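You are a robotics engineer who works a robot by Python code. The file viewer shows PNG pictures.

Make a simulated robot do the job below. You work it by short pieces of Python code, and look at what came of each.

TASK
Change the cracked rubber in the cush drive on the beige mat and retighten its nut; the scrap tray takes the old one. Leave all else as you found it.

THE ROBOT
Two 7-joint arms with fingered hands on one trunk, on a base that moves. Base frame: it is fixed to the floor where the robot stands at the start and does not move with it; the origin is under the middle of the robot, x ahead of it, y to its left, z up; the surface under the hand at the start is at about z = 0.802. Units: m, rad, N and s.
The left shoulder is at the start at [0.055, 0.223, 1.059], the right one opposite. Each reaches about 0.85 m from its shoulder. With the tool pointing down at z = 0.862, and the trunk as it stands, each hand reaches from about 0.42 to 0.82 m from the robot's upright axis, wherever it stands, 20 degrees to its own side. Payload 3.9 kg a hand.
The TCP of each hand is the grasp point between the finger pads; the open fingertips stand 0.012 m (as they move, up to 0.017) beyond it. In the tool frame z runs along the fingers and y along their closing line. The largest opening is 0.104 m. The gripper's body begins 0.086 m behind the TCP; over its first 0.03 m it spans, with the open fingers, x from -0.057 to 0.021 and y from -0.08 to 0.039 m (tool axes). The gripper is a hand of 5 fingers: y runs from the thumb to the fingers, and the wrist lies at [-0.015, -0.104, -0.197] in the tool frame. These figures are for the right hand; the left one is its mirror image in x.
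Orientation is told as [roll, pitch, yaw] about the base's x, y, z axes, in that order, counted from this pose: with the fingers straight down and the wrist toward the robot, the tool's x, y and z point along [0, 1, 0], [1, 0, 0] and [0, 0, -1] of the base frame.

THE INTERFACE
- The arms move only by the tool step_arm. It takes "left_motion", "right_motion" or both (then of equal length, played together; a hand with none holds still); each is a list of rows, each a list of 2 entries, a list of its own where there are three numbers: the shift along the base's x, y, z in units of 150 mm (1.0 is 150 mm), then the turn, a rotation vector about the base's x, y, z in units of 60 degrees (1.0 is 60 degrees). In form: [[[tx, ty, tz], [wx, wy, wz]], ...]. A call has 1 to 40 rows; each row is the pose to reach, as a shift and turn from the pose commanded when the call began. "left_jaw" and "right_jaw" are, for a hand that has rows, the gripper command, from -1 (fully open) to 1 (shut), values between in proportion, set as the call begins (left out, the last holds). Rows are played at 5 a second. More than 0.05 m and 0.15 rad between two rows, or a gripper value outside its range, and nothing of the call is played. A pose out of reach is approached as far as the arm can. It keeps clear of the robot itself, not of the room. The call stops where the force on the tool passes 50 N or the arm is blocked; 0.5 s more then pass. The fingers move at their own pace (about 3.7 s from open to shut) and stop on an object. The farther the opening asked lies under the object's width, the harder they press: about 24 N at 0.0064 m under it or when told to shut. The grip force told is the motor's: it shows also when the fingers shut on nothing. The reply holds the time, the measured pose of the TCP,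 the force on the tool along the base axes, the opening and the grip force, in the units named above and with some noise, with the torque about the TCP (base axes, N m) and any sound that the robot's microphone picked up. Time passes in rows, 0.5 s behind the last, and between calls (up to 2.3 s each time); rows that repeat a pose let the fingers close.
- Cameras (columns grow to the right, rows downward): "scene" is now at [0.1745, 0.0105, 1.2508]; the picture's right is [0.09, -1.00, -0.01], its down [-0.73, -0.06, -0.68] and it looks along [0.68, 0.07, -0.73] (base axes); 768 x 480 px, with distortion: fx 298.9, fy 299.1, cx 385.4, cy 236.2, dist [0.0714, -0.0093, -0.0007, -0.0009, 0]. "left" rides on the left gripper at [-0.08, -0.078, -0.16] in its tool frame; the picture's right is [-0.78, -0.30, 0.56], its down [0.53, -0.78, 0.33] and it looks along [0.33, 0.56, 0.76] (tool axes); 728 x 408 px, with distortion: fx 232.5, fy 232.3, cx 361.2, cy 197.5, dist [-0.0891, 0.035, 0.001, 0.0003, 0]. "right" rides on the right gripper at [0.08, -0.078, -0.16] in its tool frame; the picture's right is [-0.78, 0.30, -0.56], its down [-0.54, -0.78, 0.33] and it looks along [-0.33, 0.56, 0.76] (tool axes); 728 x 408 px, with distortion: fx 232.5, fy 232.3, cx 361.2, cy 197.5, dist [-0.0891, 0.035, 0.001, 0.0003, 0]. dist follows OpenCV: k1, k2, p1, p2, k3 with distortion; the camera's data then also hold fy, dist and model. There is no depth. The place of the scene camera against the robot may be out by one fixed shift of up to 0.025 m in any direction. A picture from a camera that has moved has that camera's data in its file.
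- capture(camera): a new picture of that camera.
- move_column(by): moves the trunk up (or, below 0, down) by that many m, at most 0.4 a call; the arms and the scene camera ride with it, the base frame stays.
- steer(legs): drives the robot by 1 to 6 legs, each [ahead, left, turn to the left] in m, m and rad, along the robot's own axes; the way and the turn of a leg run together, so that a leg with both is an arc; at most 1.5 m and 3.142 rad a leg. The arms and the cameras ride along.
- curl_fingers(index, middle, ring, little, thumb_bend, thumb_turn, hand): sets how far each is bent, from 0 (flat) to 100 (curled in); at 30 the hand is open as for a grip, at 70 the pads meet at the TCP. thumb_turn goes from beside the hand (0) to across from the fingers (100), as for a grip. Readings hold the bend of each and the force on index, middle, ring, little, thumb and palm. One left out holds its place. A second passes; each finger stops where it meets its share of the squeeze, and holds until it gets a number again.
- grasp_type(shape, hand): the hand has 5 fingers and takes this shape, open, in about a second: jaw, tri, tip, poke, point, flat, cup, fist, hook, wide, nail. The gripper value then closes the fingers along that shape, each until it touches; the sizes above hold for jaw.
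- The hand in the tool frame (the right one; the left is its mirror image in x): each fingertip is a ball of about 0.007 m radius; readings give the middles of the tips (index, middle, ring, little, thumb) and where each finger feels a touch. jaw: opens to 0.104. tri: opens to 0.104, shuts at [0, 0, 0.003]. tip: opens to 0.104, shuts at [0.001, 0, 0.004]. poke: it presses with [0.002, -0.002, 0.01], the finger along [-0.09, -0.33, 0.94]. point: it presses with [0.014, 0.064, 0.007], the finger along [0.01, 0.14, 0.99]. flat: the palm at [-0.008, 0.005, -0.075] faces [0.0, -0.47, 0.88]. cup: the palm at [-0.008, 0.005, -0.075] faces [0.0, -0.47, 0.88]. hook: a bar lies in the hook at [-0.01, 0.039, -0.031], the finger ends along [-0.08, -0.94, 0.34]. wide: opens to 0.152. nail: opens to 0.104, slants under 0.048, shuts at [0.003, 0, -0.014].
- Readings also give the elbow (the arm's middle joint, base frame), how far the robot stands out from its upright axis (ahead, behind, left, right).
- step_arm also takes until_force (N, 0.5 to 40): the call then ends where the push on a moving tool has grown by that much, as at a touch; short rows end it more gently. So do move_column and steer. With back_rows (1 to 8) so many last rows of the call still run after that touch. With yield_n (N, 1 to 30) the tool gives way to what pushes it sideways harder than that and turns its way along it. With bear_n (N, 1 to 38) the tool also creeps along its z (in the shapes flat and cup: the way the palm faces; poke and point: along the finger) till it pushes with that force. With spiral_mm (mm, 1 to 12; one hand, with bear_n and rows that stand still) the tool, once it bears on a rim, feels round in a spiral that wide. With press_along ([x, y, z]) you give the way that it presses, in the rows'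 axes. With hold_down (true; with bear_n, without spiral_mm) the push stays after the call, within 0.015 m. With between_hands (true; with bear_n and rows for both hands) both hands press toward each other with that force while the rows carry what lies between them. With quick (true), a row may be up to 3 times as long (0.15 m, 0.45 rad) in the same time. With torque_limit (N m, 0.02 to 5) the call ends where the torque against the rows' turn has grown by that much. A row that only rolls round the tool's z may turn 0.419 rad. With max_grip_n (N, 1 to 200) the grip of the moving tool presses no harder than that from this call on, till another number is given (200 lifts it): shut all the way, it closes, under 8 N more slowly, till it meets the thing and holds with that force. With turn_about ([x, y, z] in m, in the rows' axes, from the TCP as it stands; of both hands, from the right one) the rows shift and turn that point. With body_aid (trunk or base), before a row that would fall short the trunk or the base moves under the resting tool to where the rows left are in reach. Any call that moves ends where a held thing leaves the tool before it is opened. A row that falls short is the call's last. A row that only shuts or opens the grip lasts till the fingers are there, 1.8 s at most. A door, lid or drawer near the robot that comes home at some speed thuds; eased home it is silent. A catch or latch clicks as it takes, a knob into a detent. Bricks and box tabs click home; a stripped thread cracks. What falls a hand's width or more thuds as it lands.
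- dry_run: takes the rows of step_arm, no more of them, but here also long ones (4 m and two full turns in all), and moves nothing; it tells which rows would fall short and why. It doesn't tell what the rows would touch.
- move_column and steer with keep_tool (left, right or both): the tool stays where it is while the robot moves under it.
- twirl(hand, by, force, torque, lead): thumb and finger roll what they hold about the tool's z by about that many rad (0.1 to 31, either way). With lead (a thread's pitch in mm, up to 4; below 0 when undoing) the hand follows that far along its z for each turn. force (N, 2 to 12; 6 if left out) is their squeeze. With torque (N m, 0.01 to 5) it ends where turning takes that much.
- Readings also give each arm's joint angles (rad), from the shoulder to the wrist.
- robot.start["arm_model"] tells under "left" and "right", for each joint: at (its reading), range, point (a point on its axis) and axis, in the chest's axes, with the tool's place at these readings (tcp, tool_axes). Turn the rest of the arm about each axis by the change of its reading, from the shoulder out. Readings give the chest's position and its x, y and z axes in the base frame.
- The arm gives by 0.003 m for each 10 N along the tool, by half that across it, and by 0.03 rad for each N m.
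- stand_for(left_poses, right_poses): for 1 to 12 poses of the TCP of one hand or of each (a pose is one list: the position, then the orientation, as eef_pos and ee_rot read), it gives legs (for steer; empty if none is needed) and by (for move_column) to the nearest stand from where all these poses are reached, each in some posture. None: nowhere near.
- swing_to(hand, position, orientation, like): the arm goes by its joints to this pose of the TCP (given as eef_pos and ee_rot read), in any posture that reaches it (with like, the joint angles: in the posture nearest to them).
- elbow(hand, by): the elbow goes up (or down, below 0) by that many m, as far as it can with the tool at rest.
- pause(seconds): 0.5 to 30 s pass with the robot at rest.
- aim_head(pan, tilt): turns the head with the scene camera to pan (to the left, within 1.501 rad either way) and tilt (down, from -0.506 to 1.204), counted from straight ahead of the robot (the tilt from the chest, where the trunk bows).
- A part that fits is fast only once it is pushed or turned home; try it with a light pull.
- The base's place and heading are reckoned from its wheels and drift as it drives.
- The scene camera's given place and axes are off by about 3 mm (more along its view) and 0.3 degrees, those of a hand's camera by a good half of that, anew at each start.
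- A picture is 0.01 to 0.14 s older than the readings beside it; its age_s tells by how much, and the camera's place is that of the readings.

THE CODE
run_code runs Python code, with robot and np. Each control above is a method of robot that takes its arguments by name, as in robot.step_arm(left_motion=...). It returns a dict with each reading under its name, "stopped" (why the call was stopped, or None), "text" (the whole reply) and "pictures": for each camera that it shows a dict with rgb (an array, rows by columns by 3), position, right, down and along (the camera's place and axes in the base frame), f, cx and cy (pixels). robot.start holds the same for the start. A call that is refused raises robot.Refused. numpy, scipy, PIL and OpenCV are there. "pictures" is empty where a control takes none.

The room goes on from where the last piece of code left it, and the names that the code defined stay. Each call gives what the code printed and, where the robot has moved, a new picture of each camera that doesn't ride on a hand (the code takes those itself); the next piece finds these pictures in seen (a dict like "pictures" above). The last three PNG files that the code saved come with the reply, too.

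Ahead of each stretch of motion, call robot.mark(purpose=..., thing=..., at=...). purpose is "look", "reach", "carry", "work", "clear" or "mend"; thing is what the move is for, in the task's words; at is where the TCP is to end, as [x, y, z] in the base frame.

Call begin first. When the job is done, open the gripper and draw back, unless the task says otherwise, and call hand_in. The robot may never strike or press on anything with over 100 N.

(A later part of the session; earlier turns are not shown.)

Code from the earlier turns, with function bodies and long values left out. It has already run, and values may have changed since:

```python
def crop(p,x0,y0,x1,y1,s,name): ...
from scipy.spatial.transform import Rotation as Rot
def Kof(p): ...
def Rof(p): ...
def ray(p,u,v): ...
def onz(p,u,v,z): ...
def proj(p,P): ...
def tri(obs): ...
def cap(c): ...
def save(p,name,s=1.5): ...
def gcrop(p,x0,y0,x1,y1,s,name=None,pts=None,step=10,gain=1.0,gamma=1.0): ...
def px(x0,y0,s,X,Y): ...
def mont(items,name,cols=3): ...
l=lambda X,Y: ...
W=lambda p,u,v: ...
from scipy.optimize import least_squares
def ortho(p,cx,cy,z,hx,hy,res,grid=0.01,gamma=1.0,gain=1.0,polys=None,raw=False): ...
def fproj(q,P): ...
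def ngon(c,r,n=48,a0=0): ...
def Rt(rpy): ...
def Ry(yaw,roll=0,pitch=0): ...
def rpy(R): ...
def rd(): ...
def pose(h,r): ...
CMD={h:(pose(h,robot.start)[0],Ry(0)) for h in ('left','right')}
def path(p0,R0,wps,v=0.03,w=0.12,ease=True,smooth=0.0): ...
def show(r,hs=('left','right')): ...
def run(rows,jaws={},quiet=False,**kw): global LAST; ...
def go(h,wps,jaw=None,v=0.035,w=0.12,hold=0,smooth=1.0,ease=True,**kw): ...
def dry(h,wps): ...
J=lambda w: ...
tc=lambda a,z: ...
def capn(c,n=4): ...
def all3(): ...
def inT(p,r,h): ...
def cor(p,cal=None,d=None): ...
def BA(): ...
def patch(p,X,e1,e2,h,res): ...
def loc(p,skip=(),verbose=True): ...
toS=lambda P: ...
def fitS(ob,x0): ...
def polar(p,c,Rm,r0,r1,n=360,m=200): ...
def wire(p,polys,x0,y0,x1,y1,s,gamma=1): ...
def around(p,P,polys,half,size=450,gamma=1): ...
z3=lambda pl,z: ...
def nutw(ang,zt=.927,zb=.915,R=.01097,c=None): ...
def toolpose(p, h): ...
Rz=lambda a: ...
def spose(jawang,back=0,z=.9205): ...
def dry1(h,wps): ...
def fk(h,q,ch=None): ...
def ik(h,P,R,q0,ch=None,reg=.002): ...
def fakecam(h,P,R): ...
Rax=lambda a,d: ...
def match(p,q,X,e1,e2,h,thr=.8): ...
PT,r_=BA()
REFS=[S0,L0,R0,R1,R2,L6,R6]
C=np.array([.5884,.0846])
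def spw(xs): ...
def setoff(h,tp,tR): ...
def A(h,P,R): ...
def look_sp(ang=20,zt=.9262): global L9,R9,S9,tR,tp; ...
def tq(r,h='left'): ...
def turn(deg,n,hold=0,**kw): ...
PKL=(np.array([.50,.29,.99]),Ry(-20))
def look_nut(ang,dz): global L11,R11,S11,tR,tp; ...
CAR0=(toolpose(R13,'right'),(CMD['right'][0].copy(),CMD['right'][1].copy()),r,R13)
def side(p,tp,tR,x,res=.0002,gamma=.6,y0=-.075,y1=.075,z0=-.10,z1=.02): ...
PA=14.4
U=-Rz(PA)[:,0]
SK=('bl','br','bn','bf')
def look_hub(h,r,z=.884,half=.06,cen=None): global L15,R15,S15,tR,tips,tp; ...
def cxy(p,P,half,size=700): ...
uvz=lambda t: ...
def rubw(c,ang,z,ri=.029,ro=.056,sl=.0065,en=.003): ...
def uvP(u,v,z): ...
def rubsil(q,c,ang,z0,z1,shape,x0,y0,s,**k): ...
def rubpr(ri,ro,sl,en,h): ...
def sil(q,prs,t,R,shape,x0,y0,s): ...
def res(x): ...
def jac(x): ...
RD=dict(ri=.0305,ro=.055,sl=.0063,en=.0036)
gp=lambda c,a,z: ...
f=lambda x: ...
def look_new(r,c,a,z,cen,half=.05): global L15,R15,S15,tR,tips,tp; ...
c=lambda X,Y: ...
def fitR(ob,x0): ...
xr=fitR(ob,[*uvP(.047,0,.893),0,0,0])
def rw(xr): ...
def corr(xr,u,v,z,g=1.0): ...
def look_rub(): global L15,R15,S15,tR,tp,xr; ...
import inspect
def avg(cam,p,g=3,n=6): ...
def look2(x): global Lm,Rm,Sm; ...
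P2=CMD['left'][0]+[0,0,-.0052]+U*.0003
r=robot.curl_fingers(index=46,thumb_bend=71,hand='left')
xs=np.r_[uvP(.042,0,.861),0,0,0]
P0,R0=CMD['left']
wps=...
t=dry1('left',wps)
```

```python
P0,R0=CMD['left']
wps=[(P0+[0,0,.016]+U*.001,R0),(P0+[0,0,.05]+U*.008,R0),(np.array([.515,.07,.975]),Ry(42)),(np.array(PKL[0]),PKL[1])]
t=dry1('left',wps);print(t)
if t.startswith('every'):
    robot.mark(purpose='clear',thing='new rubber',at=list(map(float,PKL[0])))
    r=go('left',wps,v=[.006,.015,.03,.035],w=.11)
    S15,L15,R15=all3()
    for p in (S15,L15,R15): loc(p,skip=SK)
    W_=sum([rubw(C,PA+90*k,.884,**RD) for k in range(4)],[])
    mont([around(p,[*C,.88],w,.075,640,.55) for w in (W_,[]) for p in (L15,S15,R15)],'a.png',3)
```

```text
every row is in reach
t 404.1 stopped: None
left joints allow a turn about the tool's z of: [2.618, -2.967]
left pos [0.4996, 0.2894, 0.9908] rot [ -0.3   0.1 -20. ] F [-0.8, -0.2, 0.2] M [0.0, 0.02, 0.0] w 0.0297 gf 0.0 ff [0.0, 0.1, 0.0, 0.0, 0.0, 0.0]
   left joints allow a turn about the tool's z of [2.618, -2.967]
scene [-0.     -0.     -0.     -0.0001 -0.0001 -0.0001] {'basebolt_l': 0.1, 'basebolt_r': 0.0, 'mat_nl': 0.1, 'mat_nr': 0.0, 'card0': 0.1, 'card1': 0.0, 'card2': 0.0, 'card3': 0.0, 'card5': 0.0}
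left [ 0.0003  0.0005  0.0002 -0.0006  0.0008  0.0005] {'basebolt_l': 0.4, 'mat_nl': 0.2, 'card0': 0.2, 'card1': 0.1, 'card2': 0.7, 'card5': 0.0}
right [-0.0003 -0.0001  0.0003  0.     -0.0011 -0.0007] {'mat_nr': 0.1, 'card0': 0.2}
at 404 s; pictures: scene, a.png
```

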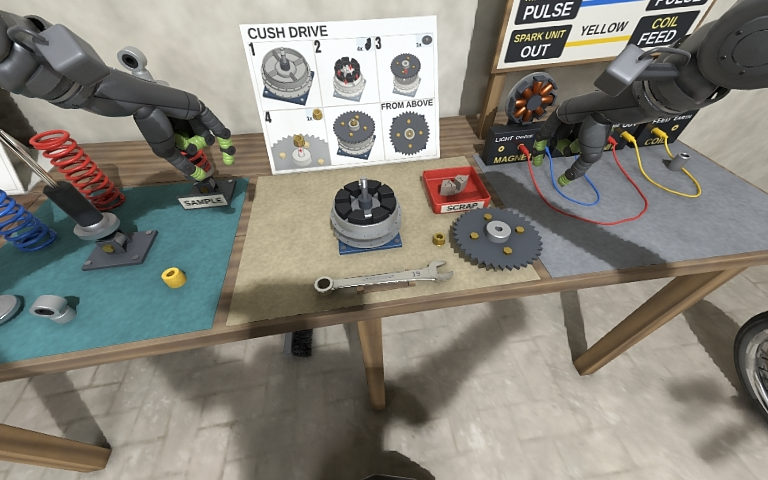

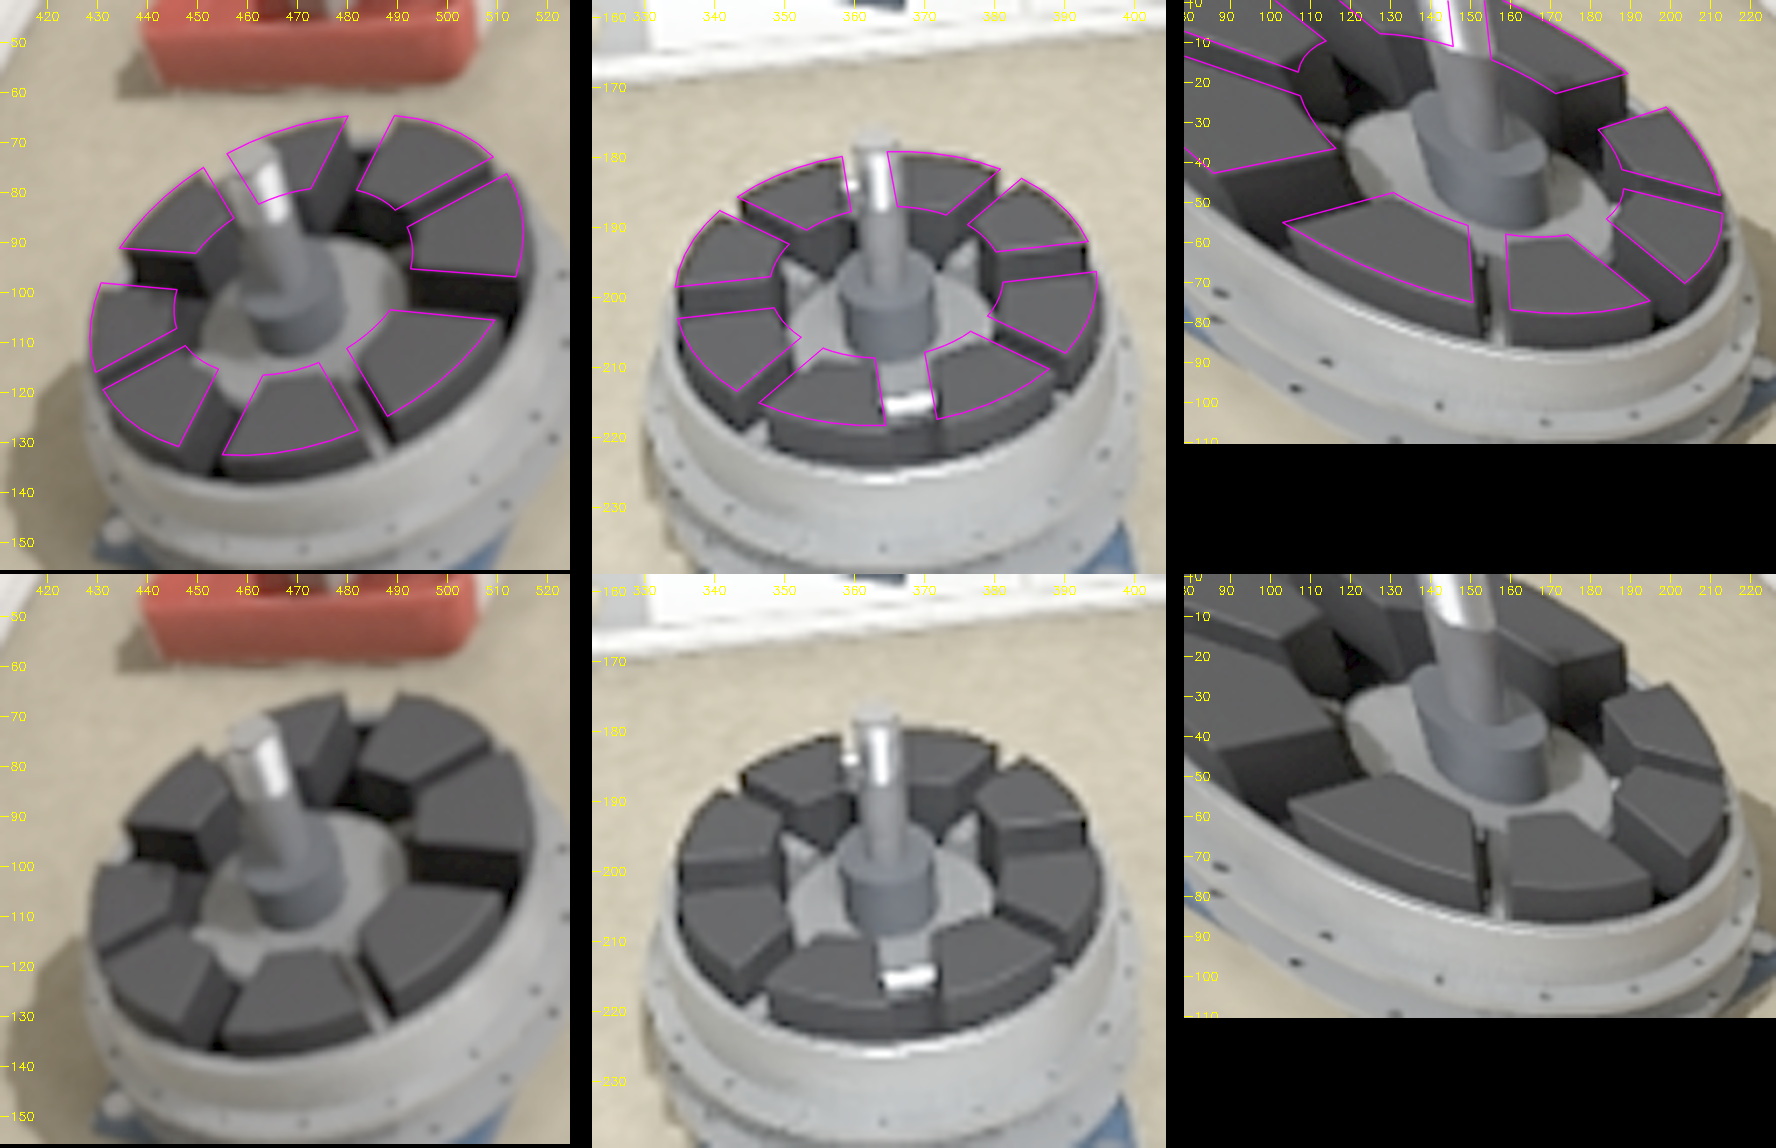

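```python
print(CAR0, {k:PT[k] for k in ('bl','br','bn','bf')})
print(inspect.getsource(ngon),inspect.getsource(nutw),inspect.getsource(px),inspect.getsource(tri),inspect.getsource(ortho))
def circ(c,z,r,n=32): return [np.array([c[0]+r*np.cos(a),c[1]+r*np.sin(a),z]) for a in np.linspace(0,2*np.pi,n,endpoint=False)]
RB=np.mean([np.linalg.norm(PT[k][:2]-C) for k in ('bl','br','bn','bf')]);print(RB)
def carw(x):
    # x: boss-top centre, euler
    Q=Rot.from_euler('xyz',x[3:])
    L=[circ((0,0),0,.019),circ((0,0),0,.0062)]+[circ(Rz(90*k)[:2,0]*RB,-.009,.006,12) for k in range(4)]
    return [x[:3]+Q.apply(l) for l in L]
xc=np.array([.565,-.1603,.8485,0,0,np.radians(14.5)])
mont([around(p,[.565,-.16,.84],w,.06,900,.8) for w in (carw(xc),) for p in (S15,R15)],'a.png',2)
gcrop(S15,235,10,445,180,6,'b.png')
```

```text
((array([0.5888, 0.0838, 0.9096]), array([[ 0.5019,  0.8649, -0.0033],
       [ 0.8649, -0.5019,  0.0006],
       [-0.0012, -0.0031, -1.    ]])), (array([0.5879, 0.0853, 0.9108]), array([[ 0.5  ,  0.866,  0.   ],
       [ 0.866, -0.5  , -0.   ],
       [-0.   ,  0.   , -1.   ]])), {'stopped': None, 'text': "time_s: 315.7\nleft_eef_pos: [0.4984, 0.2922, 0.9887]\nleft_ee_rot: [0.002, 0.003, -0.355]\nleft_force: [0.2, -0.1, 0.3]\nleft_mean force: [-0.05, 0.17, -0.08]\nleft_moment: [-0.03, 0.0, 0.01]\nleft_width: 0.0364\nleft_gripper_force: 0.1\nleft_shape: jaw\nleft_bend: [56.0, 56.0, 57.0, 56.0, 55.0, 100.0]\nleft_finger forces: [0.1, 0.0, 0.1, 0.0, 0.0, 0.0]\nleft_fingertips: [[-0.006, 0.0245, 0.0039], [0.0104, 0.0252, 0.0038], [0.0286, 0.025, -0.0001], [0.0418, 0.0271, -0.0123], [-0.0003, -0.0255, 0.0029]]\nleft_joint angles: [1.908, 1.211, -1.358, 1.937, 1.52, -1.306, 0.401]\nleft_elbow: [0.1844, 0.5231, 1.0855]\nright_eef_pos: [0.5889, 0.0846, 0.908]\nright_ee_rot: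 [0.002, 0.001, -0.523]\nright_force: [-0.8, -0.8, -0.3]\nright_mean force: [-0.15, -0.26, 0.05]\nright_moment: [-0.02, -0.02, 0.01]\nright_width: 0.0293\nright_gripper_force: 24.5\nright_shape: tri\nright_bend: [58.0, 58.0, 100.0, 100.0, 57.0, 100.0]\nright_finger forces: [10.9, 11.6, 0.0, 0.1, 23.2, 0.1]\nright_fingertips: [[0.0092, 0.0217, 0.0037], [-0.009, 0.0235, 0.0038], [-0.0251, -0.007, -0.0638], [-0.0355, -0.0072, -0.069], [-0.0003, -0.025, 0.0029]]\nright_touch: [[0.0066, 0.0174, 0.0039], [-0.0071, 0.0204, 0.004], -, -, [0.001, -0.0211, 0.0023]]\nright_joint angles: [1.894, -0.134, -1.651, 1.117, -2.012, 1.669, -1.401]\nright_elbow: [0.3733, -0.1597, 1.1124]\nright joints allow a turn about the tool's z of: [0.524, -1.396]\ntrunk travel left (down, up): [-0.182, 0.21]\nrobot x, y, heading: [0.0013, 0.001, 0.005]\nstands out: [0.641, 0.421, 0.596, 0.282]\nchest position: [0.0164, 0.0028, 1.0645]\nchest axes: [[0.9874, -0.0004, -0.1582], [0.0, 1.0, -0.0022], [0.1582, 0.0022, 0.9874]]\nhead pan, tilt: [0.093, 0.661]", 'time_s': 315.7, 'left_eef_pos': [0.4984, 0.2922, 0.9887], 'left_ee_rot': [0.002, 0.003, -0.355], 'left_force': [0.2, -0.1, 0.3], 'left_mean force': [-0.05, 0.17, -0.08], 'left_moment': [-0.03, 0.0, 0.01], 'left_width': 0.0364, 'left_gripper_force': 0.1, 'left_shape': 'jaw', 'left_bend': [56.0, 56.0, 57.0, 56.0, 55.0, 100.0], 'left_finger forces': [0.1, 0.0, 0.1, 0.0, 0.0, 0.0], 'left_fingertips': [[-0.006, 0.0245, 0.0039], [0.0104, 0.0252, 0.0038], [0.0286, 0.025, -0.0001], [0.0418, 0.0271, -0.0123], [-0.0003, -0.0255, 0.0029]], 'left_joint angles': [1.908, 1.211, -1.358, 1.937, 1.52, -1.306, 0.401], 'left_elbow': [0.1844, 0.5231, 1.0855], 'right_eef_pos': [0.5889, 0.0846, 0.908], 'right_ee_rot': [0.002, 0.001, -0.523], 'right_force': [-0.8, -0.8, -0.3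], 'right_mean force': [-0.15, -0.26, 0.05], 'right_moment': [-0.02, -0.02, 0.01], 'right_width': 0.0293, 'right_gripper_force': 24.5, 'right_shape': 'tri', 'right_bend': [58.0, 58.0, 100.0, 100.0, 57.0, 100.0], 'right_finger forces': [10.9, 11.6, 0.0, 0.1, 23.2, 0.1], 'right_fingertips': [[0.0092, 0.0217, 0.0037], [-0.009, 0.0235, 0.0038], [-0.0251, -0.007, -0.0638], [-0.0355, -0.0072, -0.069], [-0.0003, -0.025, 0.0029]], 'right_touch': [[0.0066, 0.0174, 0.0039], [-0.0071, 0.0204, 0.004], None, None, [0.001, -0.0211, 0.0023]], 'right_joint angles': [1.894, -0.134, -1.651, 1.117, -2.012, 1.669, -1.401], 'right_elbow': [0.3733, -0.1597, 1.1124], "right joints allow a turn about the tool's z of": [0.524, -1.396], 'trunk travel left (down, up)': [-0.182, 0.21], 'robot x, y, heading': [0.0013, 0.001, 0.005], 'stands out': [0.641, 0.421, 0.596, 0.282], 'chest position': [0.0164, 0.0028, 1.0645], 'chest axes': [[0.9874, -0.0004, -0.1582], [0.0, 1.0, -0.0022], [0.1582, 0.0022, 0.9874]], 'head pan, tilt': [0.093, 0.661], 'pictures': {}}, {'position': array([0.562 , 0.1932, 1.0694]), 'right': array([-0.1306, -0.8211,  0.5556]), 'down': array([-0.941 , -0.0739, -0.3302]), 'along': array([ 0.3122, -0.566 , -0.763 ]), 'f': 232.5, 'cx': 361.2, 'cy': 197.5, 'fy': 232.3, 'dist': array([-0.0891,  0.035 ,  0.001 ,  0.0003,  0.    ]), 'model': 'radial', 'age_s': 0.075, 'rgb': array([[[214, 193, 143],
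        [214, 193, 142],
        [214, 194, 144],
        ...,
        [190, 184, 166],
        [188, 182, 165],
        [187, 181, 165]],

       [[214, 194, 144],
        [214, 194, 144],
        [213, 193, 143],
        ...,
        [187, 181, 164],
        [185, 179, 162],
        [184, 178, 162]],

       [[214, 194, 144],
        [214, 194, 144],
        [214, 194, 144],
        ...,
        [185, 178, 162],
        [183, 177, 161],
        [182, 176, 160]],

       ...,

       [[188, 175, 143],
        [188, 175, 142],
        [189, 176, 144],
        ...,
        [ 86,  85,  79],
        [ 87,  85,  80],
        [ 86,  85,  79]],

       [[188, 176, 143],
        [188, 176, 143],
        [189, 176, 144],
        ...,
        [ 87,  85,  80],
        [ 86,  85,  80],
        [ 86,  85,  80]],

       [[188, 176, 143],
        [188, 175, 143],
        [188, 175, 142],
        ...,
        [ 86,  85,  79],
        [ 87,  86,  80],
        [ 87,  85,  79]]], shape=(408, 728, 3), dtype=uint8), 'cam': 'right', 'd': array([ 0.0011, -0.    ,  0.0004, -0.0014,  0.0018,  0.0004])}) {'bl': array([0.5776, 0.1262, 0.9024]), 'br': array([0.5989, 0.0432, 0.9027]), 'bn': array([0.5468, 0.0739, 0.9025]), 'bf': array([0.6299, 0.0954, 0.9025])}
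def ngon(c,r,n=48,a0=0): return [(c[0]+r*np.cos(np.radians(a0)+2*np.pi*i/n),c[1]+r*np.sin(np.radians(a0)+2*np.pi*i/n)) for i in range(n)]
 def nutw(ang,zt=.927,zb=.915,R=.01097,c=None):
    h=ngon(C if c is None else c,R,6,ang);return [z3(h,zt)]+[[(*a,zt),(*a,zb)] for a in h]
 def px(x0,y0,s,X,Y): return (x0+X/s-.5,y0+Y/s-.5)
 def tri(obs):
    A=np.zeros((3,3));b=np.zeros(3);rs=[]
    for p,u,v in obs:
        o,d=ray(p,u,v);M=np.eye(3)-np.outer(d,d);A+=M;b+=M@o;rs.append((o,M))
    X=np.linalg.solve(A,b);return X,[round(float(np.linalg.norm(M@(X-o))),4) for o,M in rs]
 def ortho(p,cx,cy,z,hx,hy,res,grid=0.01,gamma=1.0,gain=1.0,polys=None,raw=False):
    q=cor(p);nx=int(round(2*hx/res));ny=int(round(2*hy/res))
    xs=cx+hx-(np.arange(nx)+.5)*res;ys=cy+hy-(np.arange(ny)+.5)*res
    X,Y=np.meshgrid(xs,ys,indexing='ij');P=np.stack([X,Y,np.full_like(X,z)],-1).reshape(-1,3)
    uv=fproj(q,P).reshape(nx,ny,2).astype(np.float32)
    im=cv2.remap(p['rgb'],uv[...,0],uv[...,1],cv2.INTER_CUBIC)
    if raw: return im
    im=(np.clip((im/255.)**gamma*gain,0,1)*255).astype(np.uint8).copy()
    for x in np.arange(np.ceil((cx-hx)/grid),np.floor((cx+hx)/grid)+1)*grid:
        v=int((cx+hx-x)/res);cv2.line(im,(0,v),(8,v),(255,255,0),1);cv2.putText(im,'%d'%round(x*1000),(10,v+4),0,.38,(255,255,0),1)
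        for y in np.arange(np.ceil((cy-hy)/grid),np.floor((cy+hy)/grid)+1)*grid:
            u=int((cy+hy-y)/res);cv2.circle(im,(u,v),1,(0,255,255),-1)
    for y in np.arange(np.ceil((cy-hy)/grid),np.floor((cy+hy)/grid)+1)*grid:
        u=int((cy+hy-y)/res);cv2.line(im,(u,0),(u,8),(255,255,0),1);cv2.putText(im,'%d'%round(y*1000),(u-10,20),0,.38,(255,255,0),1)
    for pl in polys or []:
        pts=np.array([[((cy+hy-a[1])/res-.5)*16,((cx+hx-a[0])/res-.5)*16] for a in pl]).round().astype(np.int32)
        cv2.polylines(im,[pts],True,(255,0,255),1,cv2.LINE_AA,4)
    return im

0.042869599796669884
at 404 s; pictures: a.png, b.png
```

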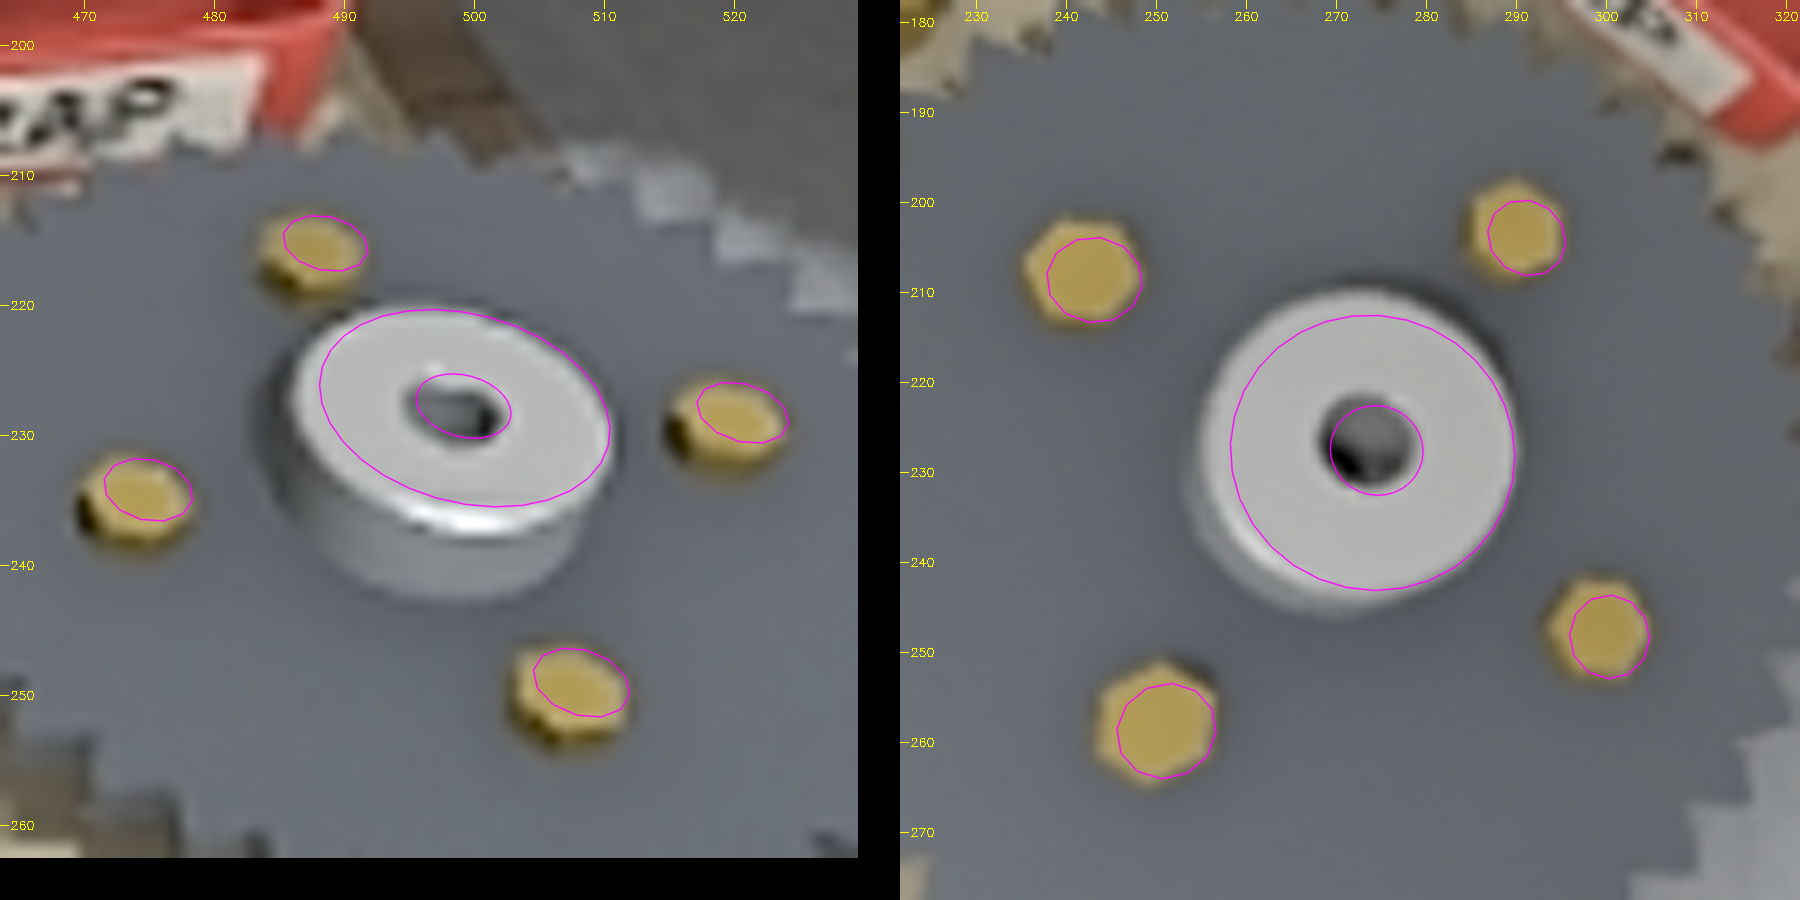

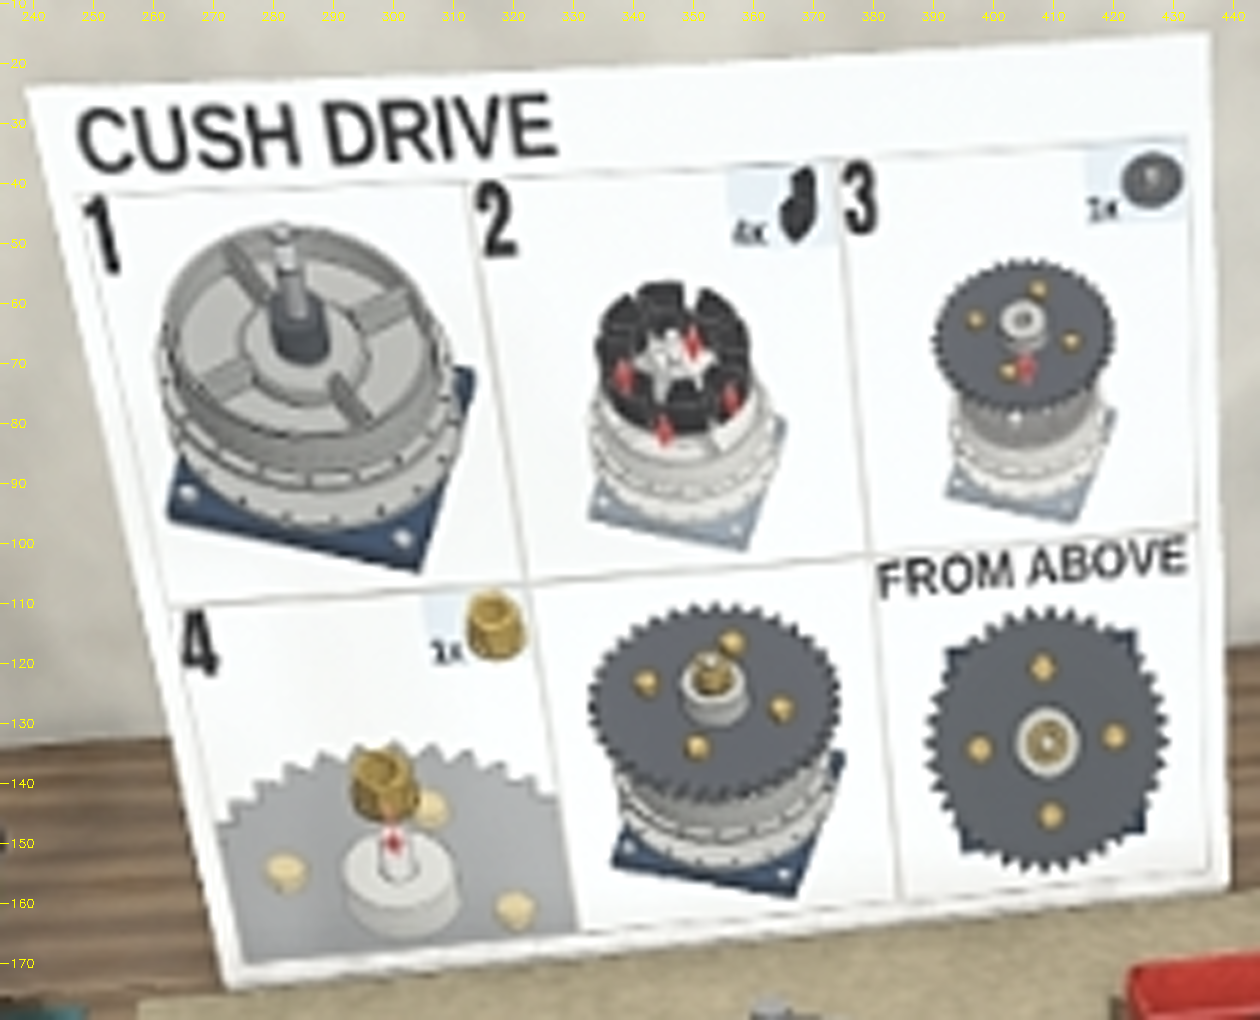

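```python
def carw(x):
    Q=Rot.from_euler('xyz',x[3:])
    L=[circ((0,0),0,.0205),circ((0,0),0,.0062)]+[circ(Rz(90*k)[:2,0]*RB,-.009,.0072,12) for k in range(4)]
    return [x[:3]+Q.apply(l) for l in L]
xc=np.array([.5647,-.1588,.8485,0,0,np.radians(14.5)])
PG=np.array([.5648,-.1588,.847])
wps=[(np.array([.565,-.170,.92]),Ry(-18)),(PG+[0,0,.035],Ry(-30)),(PG,Ry(-30))]
t=dry1('right',wps);print(t)
if t.startswith('every'):
    robot.mark(purpose='reach',thing='sprocket carrier of the cush drive',at=list(map(float,PG)))
    r=robot.grasp_type(shape='tri',hand='right')
    r=go('right',wps,jaw=J(.058),v=[.02,.015,.006],w=.1)
    S15,L15,R15=all3()
    for p in (S15,L15,R15): loc(p,skip=SK)
    tp,tR=toolpose(R15,'right');print(tp,np.degrees(rpy(tR)),r['right_fingertips'])
    mont([around(p,[.565,-.16,.84],w,.06,900,.8) for w in (carw(xc),) for p in (S15,R15)],'a.png',2)
```

```text
every row is in reach
t 409.7 stopped: None
right joints allow a turn about the tool's z of: [4.887, -1.222]
right pos [0.5641, -0.1584, 0.8464] rot [ -0.2   0.  -29.6] F [0.5, -0.2, 0.0] M [-0.02, 0.02, -0.01] w 0.0579 gf 0.0 ff [0.0, 0.0, 0.0, 0.0, 0.1, 0.1]
   right joints allow a turn about the tool's z of [4.887, -1.222]
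scene [ 0.      0.     -0.     -0.0001 -0.0001 -0.0003] {'basebolt_l': 0.1, 'basebolt_r': 0.1, 'mat_nl': 0.0, 'mat_nr': 0.1, 'card0': 0.1, 'card1': 0.0, 'card2': 0.0, 'card3': 0.0, 'card5': 0.0}
left [ 0.0002  0.0001 -0.      0.0005  0.0006 -0.0006] {'basebolt_l': 0.3, 'mat_nl': 0.2, 'card0': 0.2, 'card1': 0.1, 'card2': 0.9, 'card5': 0.1}
no landmarks
[ 0.5658 -0.1574  0.8455] [ -0.0857   0.0007 -29.6522] [[0.009, 0.0355, 0.0037], [-0.0099, 0.0357, 0.0039], [-0.0246, -0.0074, -0.0549], [-0.0362, -0.0082, -0.0627], [-0.0003, -0.0369, 0.0026]]
at 410 s; pictures: scene, a.png
```

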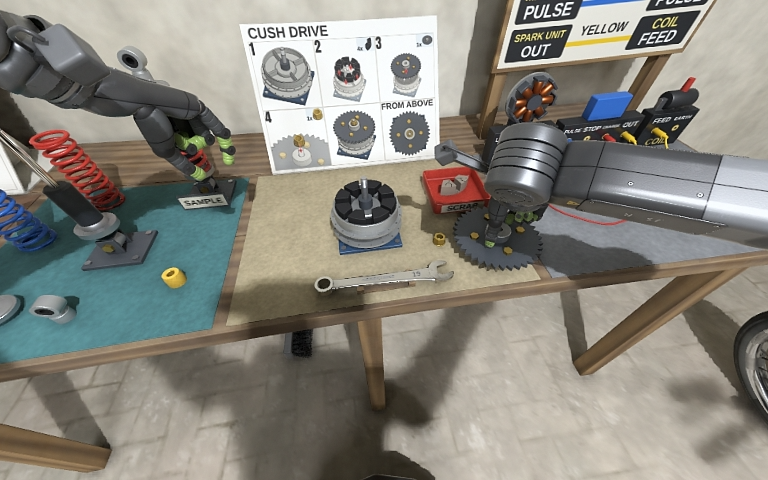

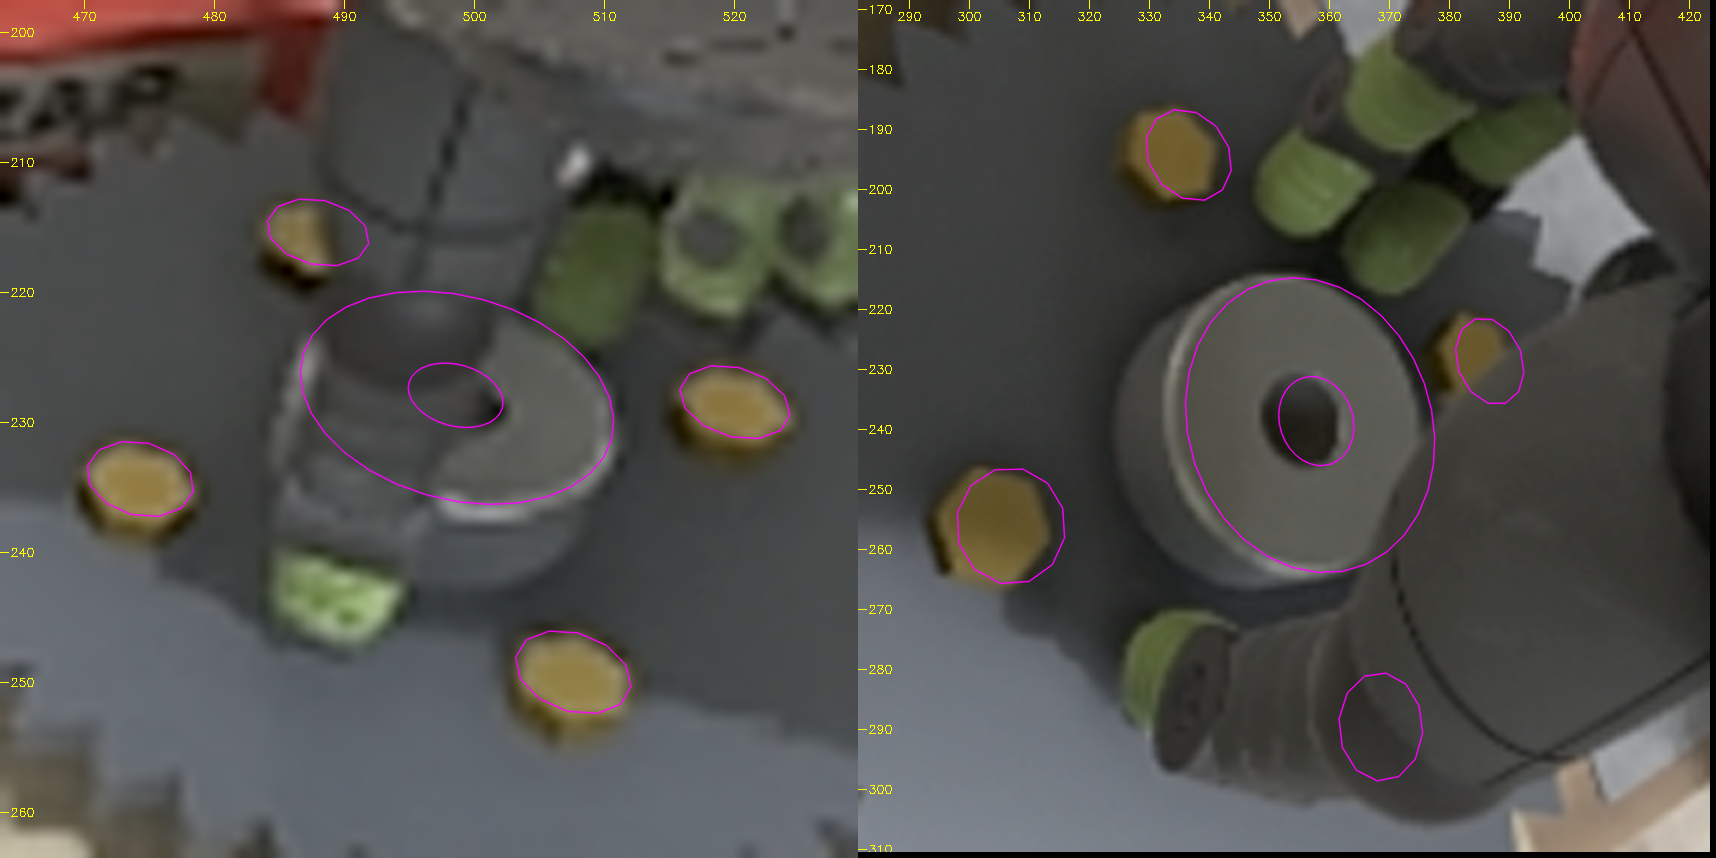

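```python
r=run({'right':[[[0,0,0],[0,0,0]]]*2},{'right':1},max_grip_n=200)
print(r['right_fingertips'],r['right_touch'])
if r['right_gripper_force']>15 and .026<r['right_width']<.034:
    P0=CMD['right'][0];PH=np.array([.5879,.0853,.965])
    wps=[(P0+[0,0,.02],Ry(-30)),(P0+[0,.01,.10],Ry(-30)),(np.array([.572,-.08,.995]),Ry(-30)),(np.array([.586,.07,.998]),Ry(-30)),(PH+[0,0,.022],Ry(-30)),(PH,Ry(-30))]
    t=dry1('right',wps);print(t)
    vv=[.008,.022,.025,.025,.012,.008];print(len(path(*CMD['right'],wps,vv)))
    if t.startswith('every'):
        robot.mark(purpose='carry',thing='sprocket carrier of the cush drive',at=list(map(float,PH)))
        r=go('right',wps,v=vv)
        S15,L15,R15=all3()
        for p in (S15,L15,R15): loc(p,skip=SK)
        tp,tR=toolpose(R15,'right');print(tp,np.degrees(rpy(tR)),r['right_fingertips'])
        xc=np.r_[tp+[0,0,.002],0,0,np.radians(14.5)]
        mont([around(p,tp-[0,0,.02],carw(xc),.095,800,.7) for p in (S15,R15,L15)],'a.png',2)
```

```text
t 411.7 stopped: None
right joints allow a turn about the tool's z of: [4.887, -1.222]
right pos [0.5639, -0.1589, 0.8461] rot [ -0.2   0.  -29.7] F [0.2, 0.7, 0.5] M [-0.04, -0.02, 0.02] w 0.0301 gf 23.6 ff [10.8, 11.1, 0.0, 0.1, 23.4, 0.0]
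   right_mean force [0.22, 0.05, 0.09]
   right_touch [[0.0073, 0.0178, 0.0037], [-0.0074, 0.0201, 0.0033], None, None, [0.0008, -0.0206, 0.0033]]
   right joints allow a turn about the tool's z of [4.887, -1.222]
[[0.0094, 0.0224, 0.0037], [-0.0093, 0.0226, 0.0042], [-0.0248, -0.0078, -0.062], [-0.0358, -0.0083, -0.0682], [0.0004, -0.0249, 0.0029]] [[0.0073, 0.0178, 0.0037], [-0.0074, 0.0201, 0.0033], None, None, [0.0008, -0.0206, 0.0033]]
every row is in reach
25
t 417.5 stopped: None
right joints allow a turn about the tool's z of: [0.349, -1.396]
right pos [0.5873, 0.0847, 0.9637] rot [ -0.2   0.  -29.6] F [0.5, 0.1, -10.2] M [0.02, -0.04, -0.01] w 0.0292 gf 24.4 ff [10.9, 10.3, 0.0, 0.0, 21.9, 0.0]
   right_touch [[0.0079, 0.0194, 0.0038], [-0.0069, 0.02, 0.0045], None, None, [0.0001, -0.0203, 0.0032]]
   right joints allow a turn about the tool's z of [0.349, -1.396]
scene [-0.      0.     -0.      0.      0.0001  0.0001] {'basebolt_l': 0.3, 'basebolt_r': 0.1, 'mat_nl': 0.1, 'mat_nr': 0.1}
left [ 0.0004  0.001  -0.0004 -0.001   0.0011  0.0013] {'basebolt_l': 0.3, 'mat_nl': 0.0, 'card0': 0.1, 'card1': 0.0, 'card5': 0.2}
right [ 0.0005  0.      0.     -0.0003  0.0015  0.001 ] {'card0': 0.2, 'card1': 0.1}
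[0.5877 0.0833 0.9636] [ -0.2521   0.0052 -29.6909] [[0.0094, 0.0224, 0.0037], [-0.0088, 0.0237, 0.0044], [-0.0247, -0.0043, -0.0659], [-0.0368, -0.0057, -0.0707], [0.0004, -0.0249, 0.0029]]
at 418 s; pictures: scene, a.png
```

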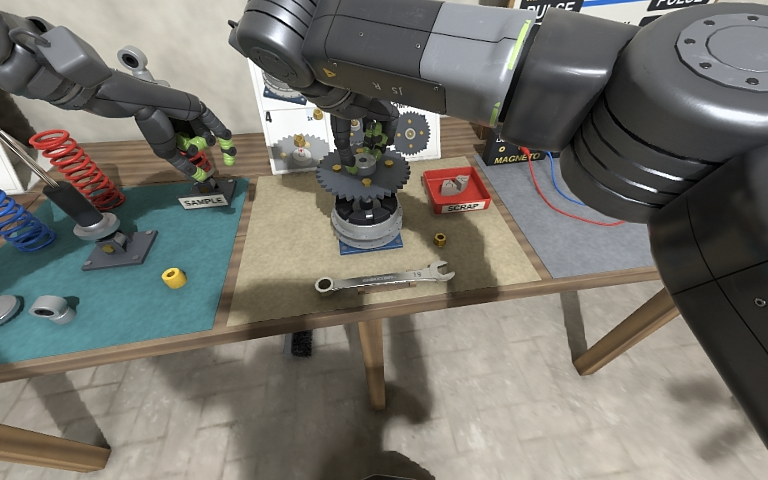

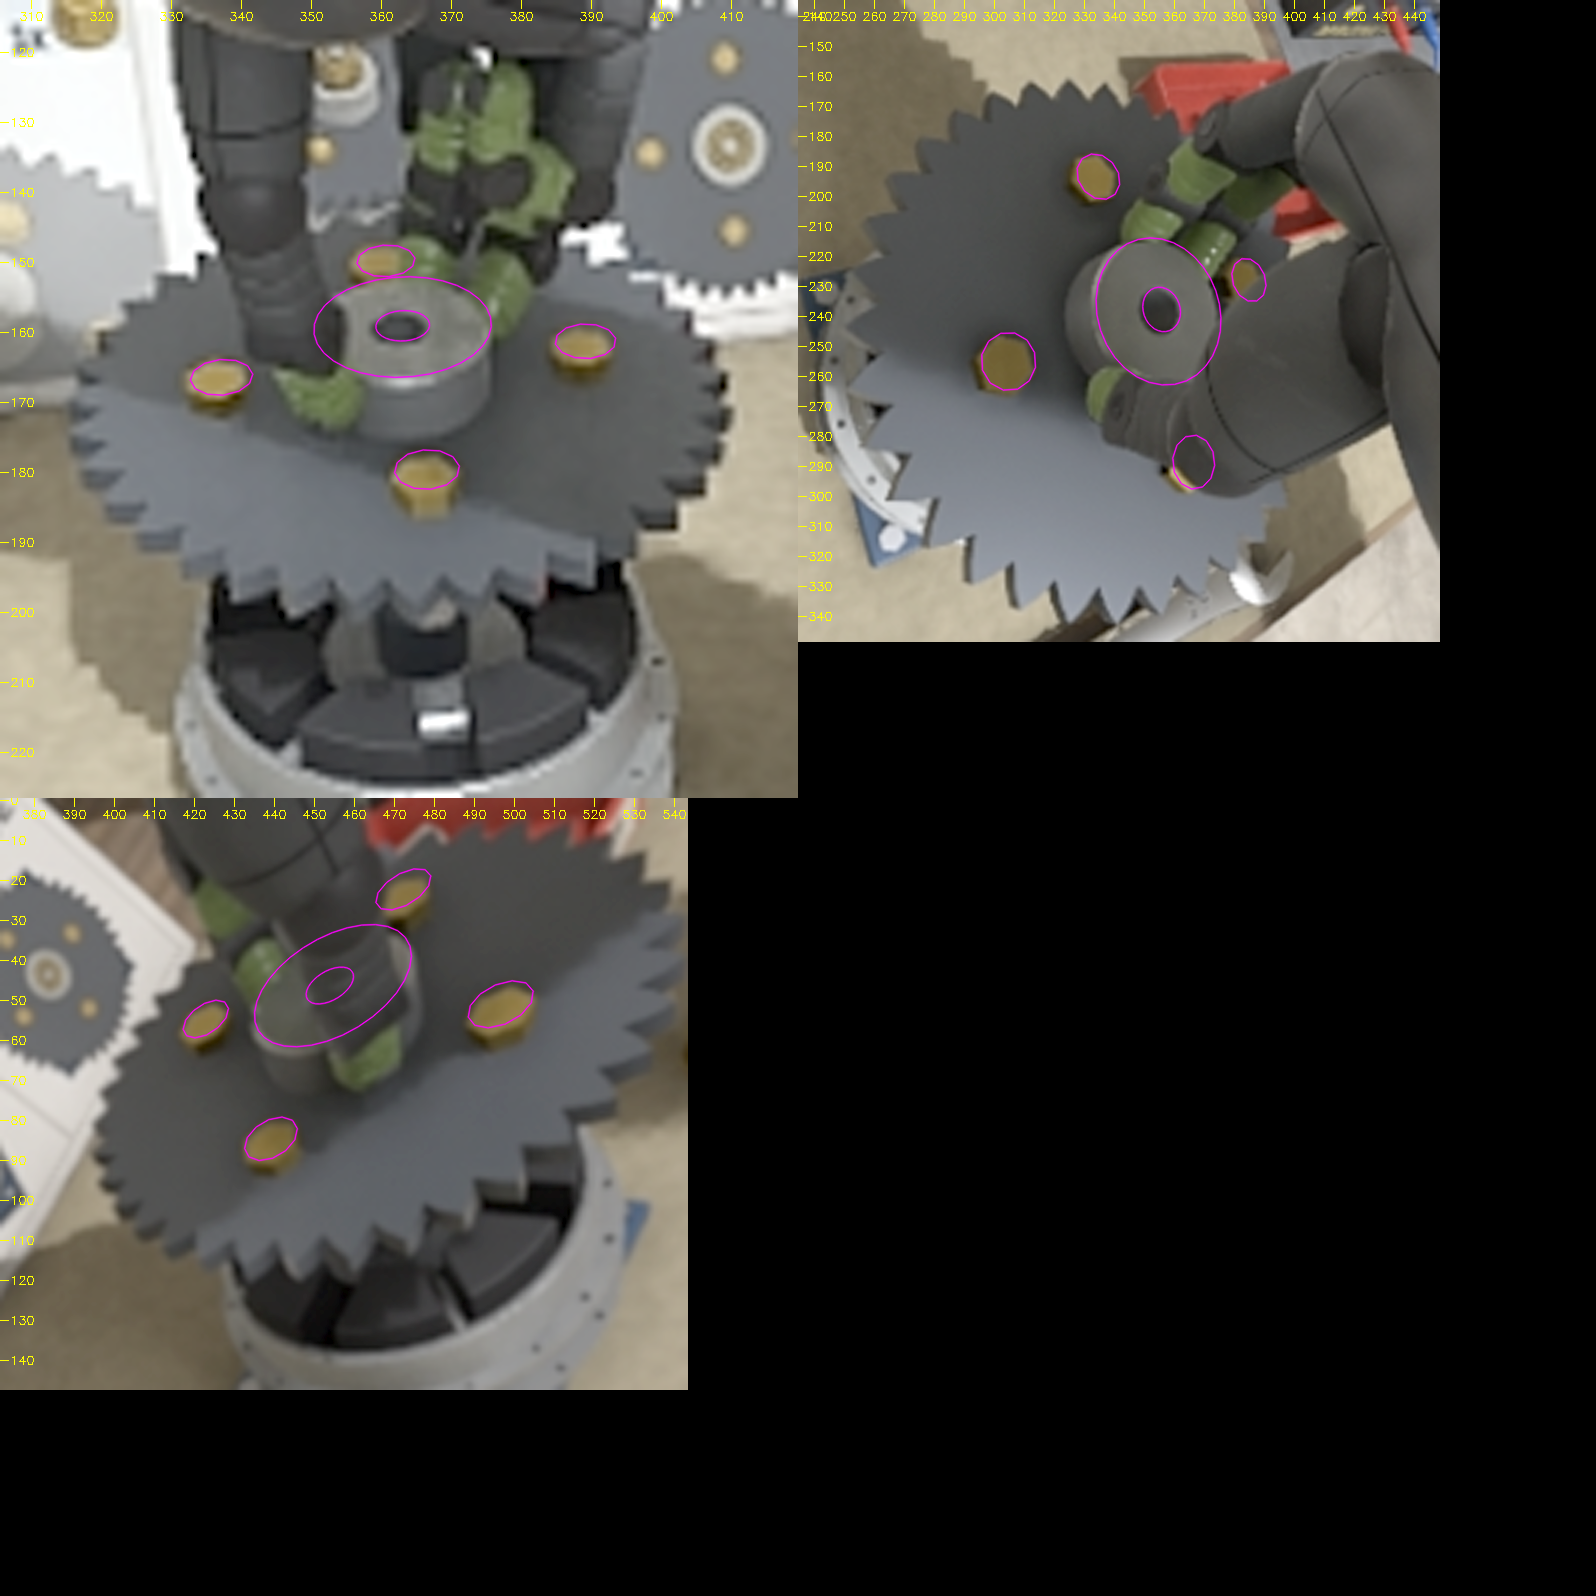

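```python
def goldc(p,X,rad=.012):
    u,v=fproj(cor(p),X)[0];h=rad/((X-p['position'])@p['along'])*p['f']
    im=p['rgb'].astype(float);yy,xx=np.mgrid[:im.shape[0],:im.shape[1]]
    g=(im[...,0]-im[...,2])/(im[...,0]+im[...,2]+10);m=((xx-u)**2+(yy-v)**2<h*h)&(im[...,0]>im[...,1])
    w=np.clip((g-.05)/.12,0,1)*m
    return np.array([(w*xx).sum(),(w*yy).sum()])/w.sum()
def boltP(x,k,dz=-.0115): return x[:3]+Rot.from_euler('xyz',x[3:]).apply(Rz(90*k)[:,0]*RB+[0,0,dz])
def fitC(ps,x0):
    ob=[(p,k,goldc(p,boltP(x0,k))) for p,ks in ps for k in ks]
    f=lambda x:np.concatenate([fproj(cor(p),boltP(x,k))[0]-uv for p,k,uv in ob])
    s=least_squares(f,x0,x_scale=.001);print(s.x[:3],np.degrees(s.x[3:]),s.fun.round(1));return s.x
xc=fitC([(S15,(1,2,3)),(L15,(0,1,2,3)),(R15,(0,1))],xc)
fitC([(S15,(1,2,3)),(L15,(0,1,2,3))],xc)
print([(q['cam'],q['position']) for q in REFS])
x0=np.r_[C,.9115,0,0,np.radians(14.5)]
for q in REFS:
    try: print(q['cam'],[(goldc(q,boltP(x0,k))-fproj(cor(q),boltP(x0,k))[0]).round(1) for k in range(4)])
    except Exception as e: print(e)
mont([around(p,tp-[0,0,.0],carw(xc),.06,700,.7) for p in (S15,R15,L15)],'a.png',2)
```

```text
[0.5872 0.0839 0.9652] [ 1.2008 -0.3394 14.6663] [ 0.1 -0.  -0.2 -0.1  0.   0.   0.3 -0.1  0.  -0.1  0.1  0.1 -0.6  0.   0.2  0.3 -0.1 -0.1]
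[0.5871 0.084  0.9652] [ 1.1818 -0.2315 14.5603] [ 0.1 -0.  -0.3 -0.1  0.   0.1  0.4 -0.1  0.  -0.1  0.1  0.1 -0.5 -0. ]
[('scene', array([0.1745, 0.0105, 1.2508])), ('left', array([0.3654, 0.1936, 1.2044])), ('right', array([ 0.4662, -0.0872,  1.2871])), ('right', array([0.3576, 0.0974, 1.0683])), ('right', array([0.3648, 0.1008, 0.9841])), ('left', array([ 0.3872, -0.0808,  1.0551])), ('right', array([ 0.4499, -0.1635,  1.1487]))]
scene [array([0.1, 1.2]), array([-0.1, -0.2]), array([-0., -0.]), array([ 0.1, -0.1])]
left [array([-0.1, -0.2]), array([-0.2, -0.2]), array([-0.1, -0.2]), array([ 0. , -0.3])]
right [array([-0. , -0.3]), array([-0. , -0.2]), array([-0.2, -0.3]), array([ 0.1, -0.2])]
right [array([0.2, 1.8]), array([ 0.3, -0.2]), array([0.2, 0. ]), array([0.5, 0.3])]
right [array([5. , 2.8]), array([-0.3,  0.3]), array([-0.3,  0.1]), array([0. , 0.3])]
left [array([-1.3,  1.9]), array([ 1.6, -0.2]), array([-2. ,  1.2]), array([-0.2,  0.3])]
right [array([-0.1, -0.4]), array([2.7, 4.8]), array([-0.3, -0.3]), array([-0.1, -0.4])]
at 418 s; pictures: a.png
```

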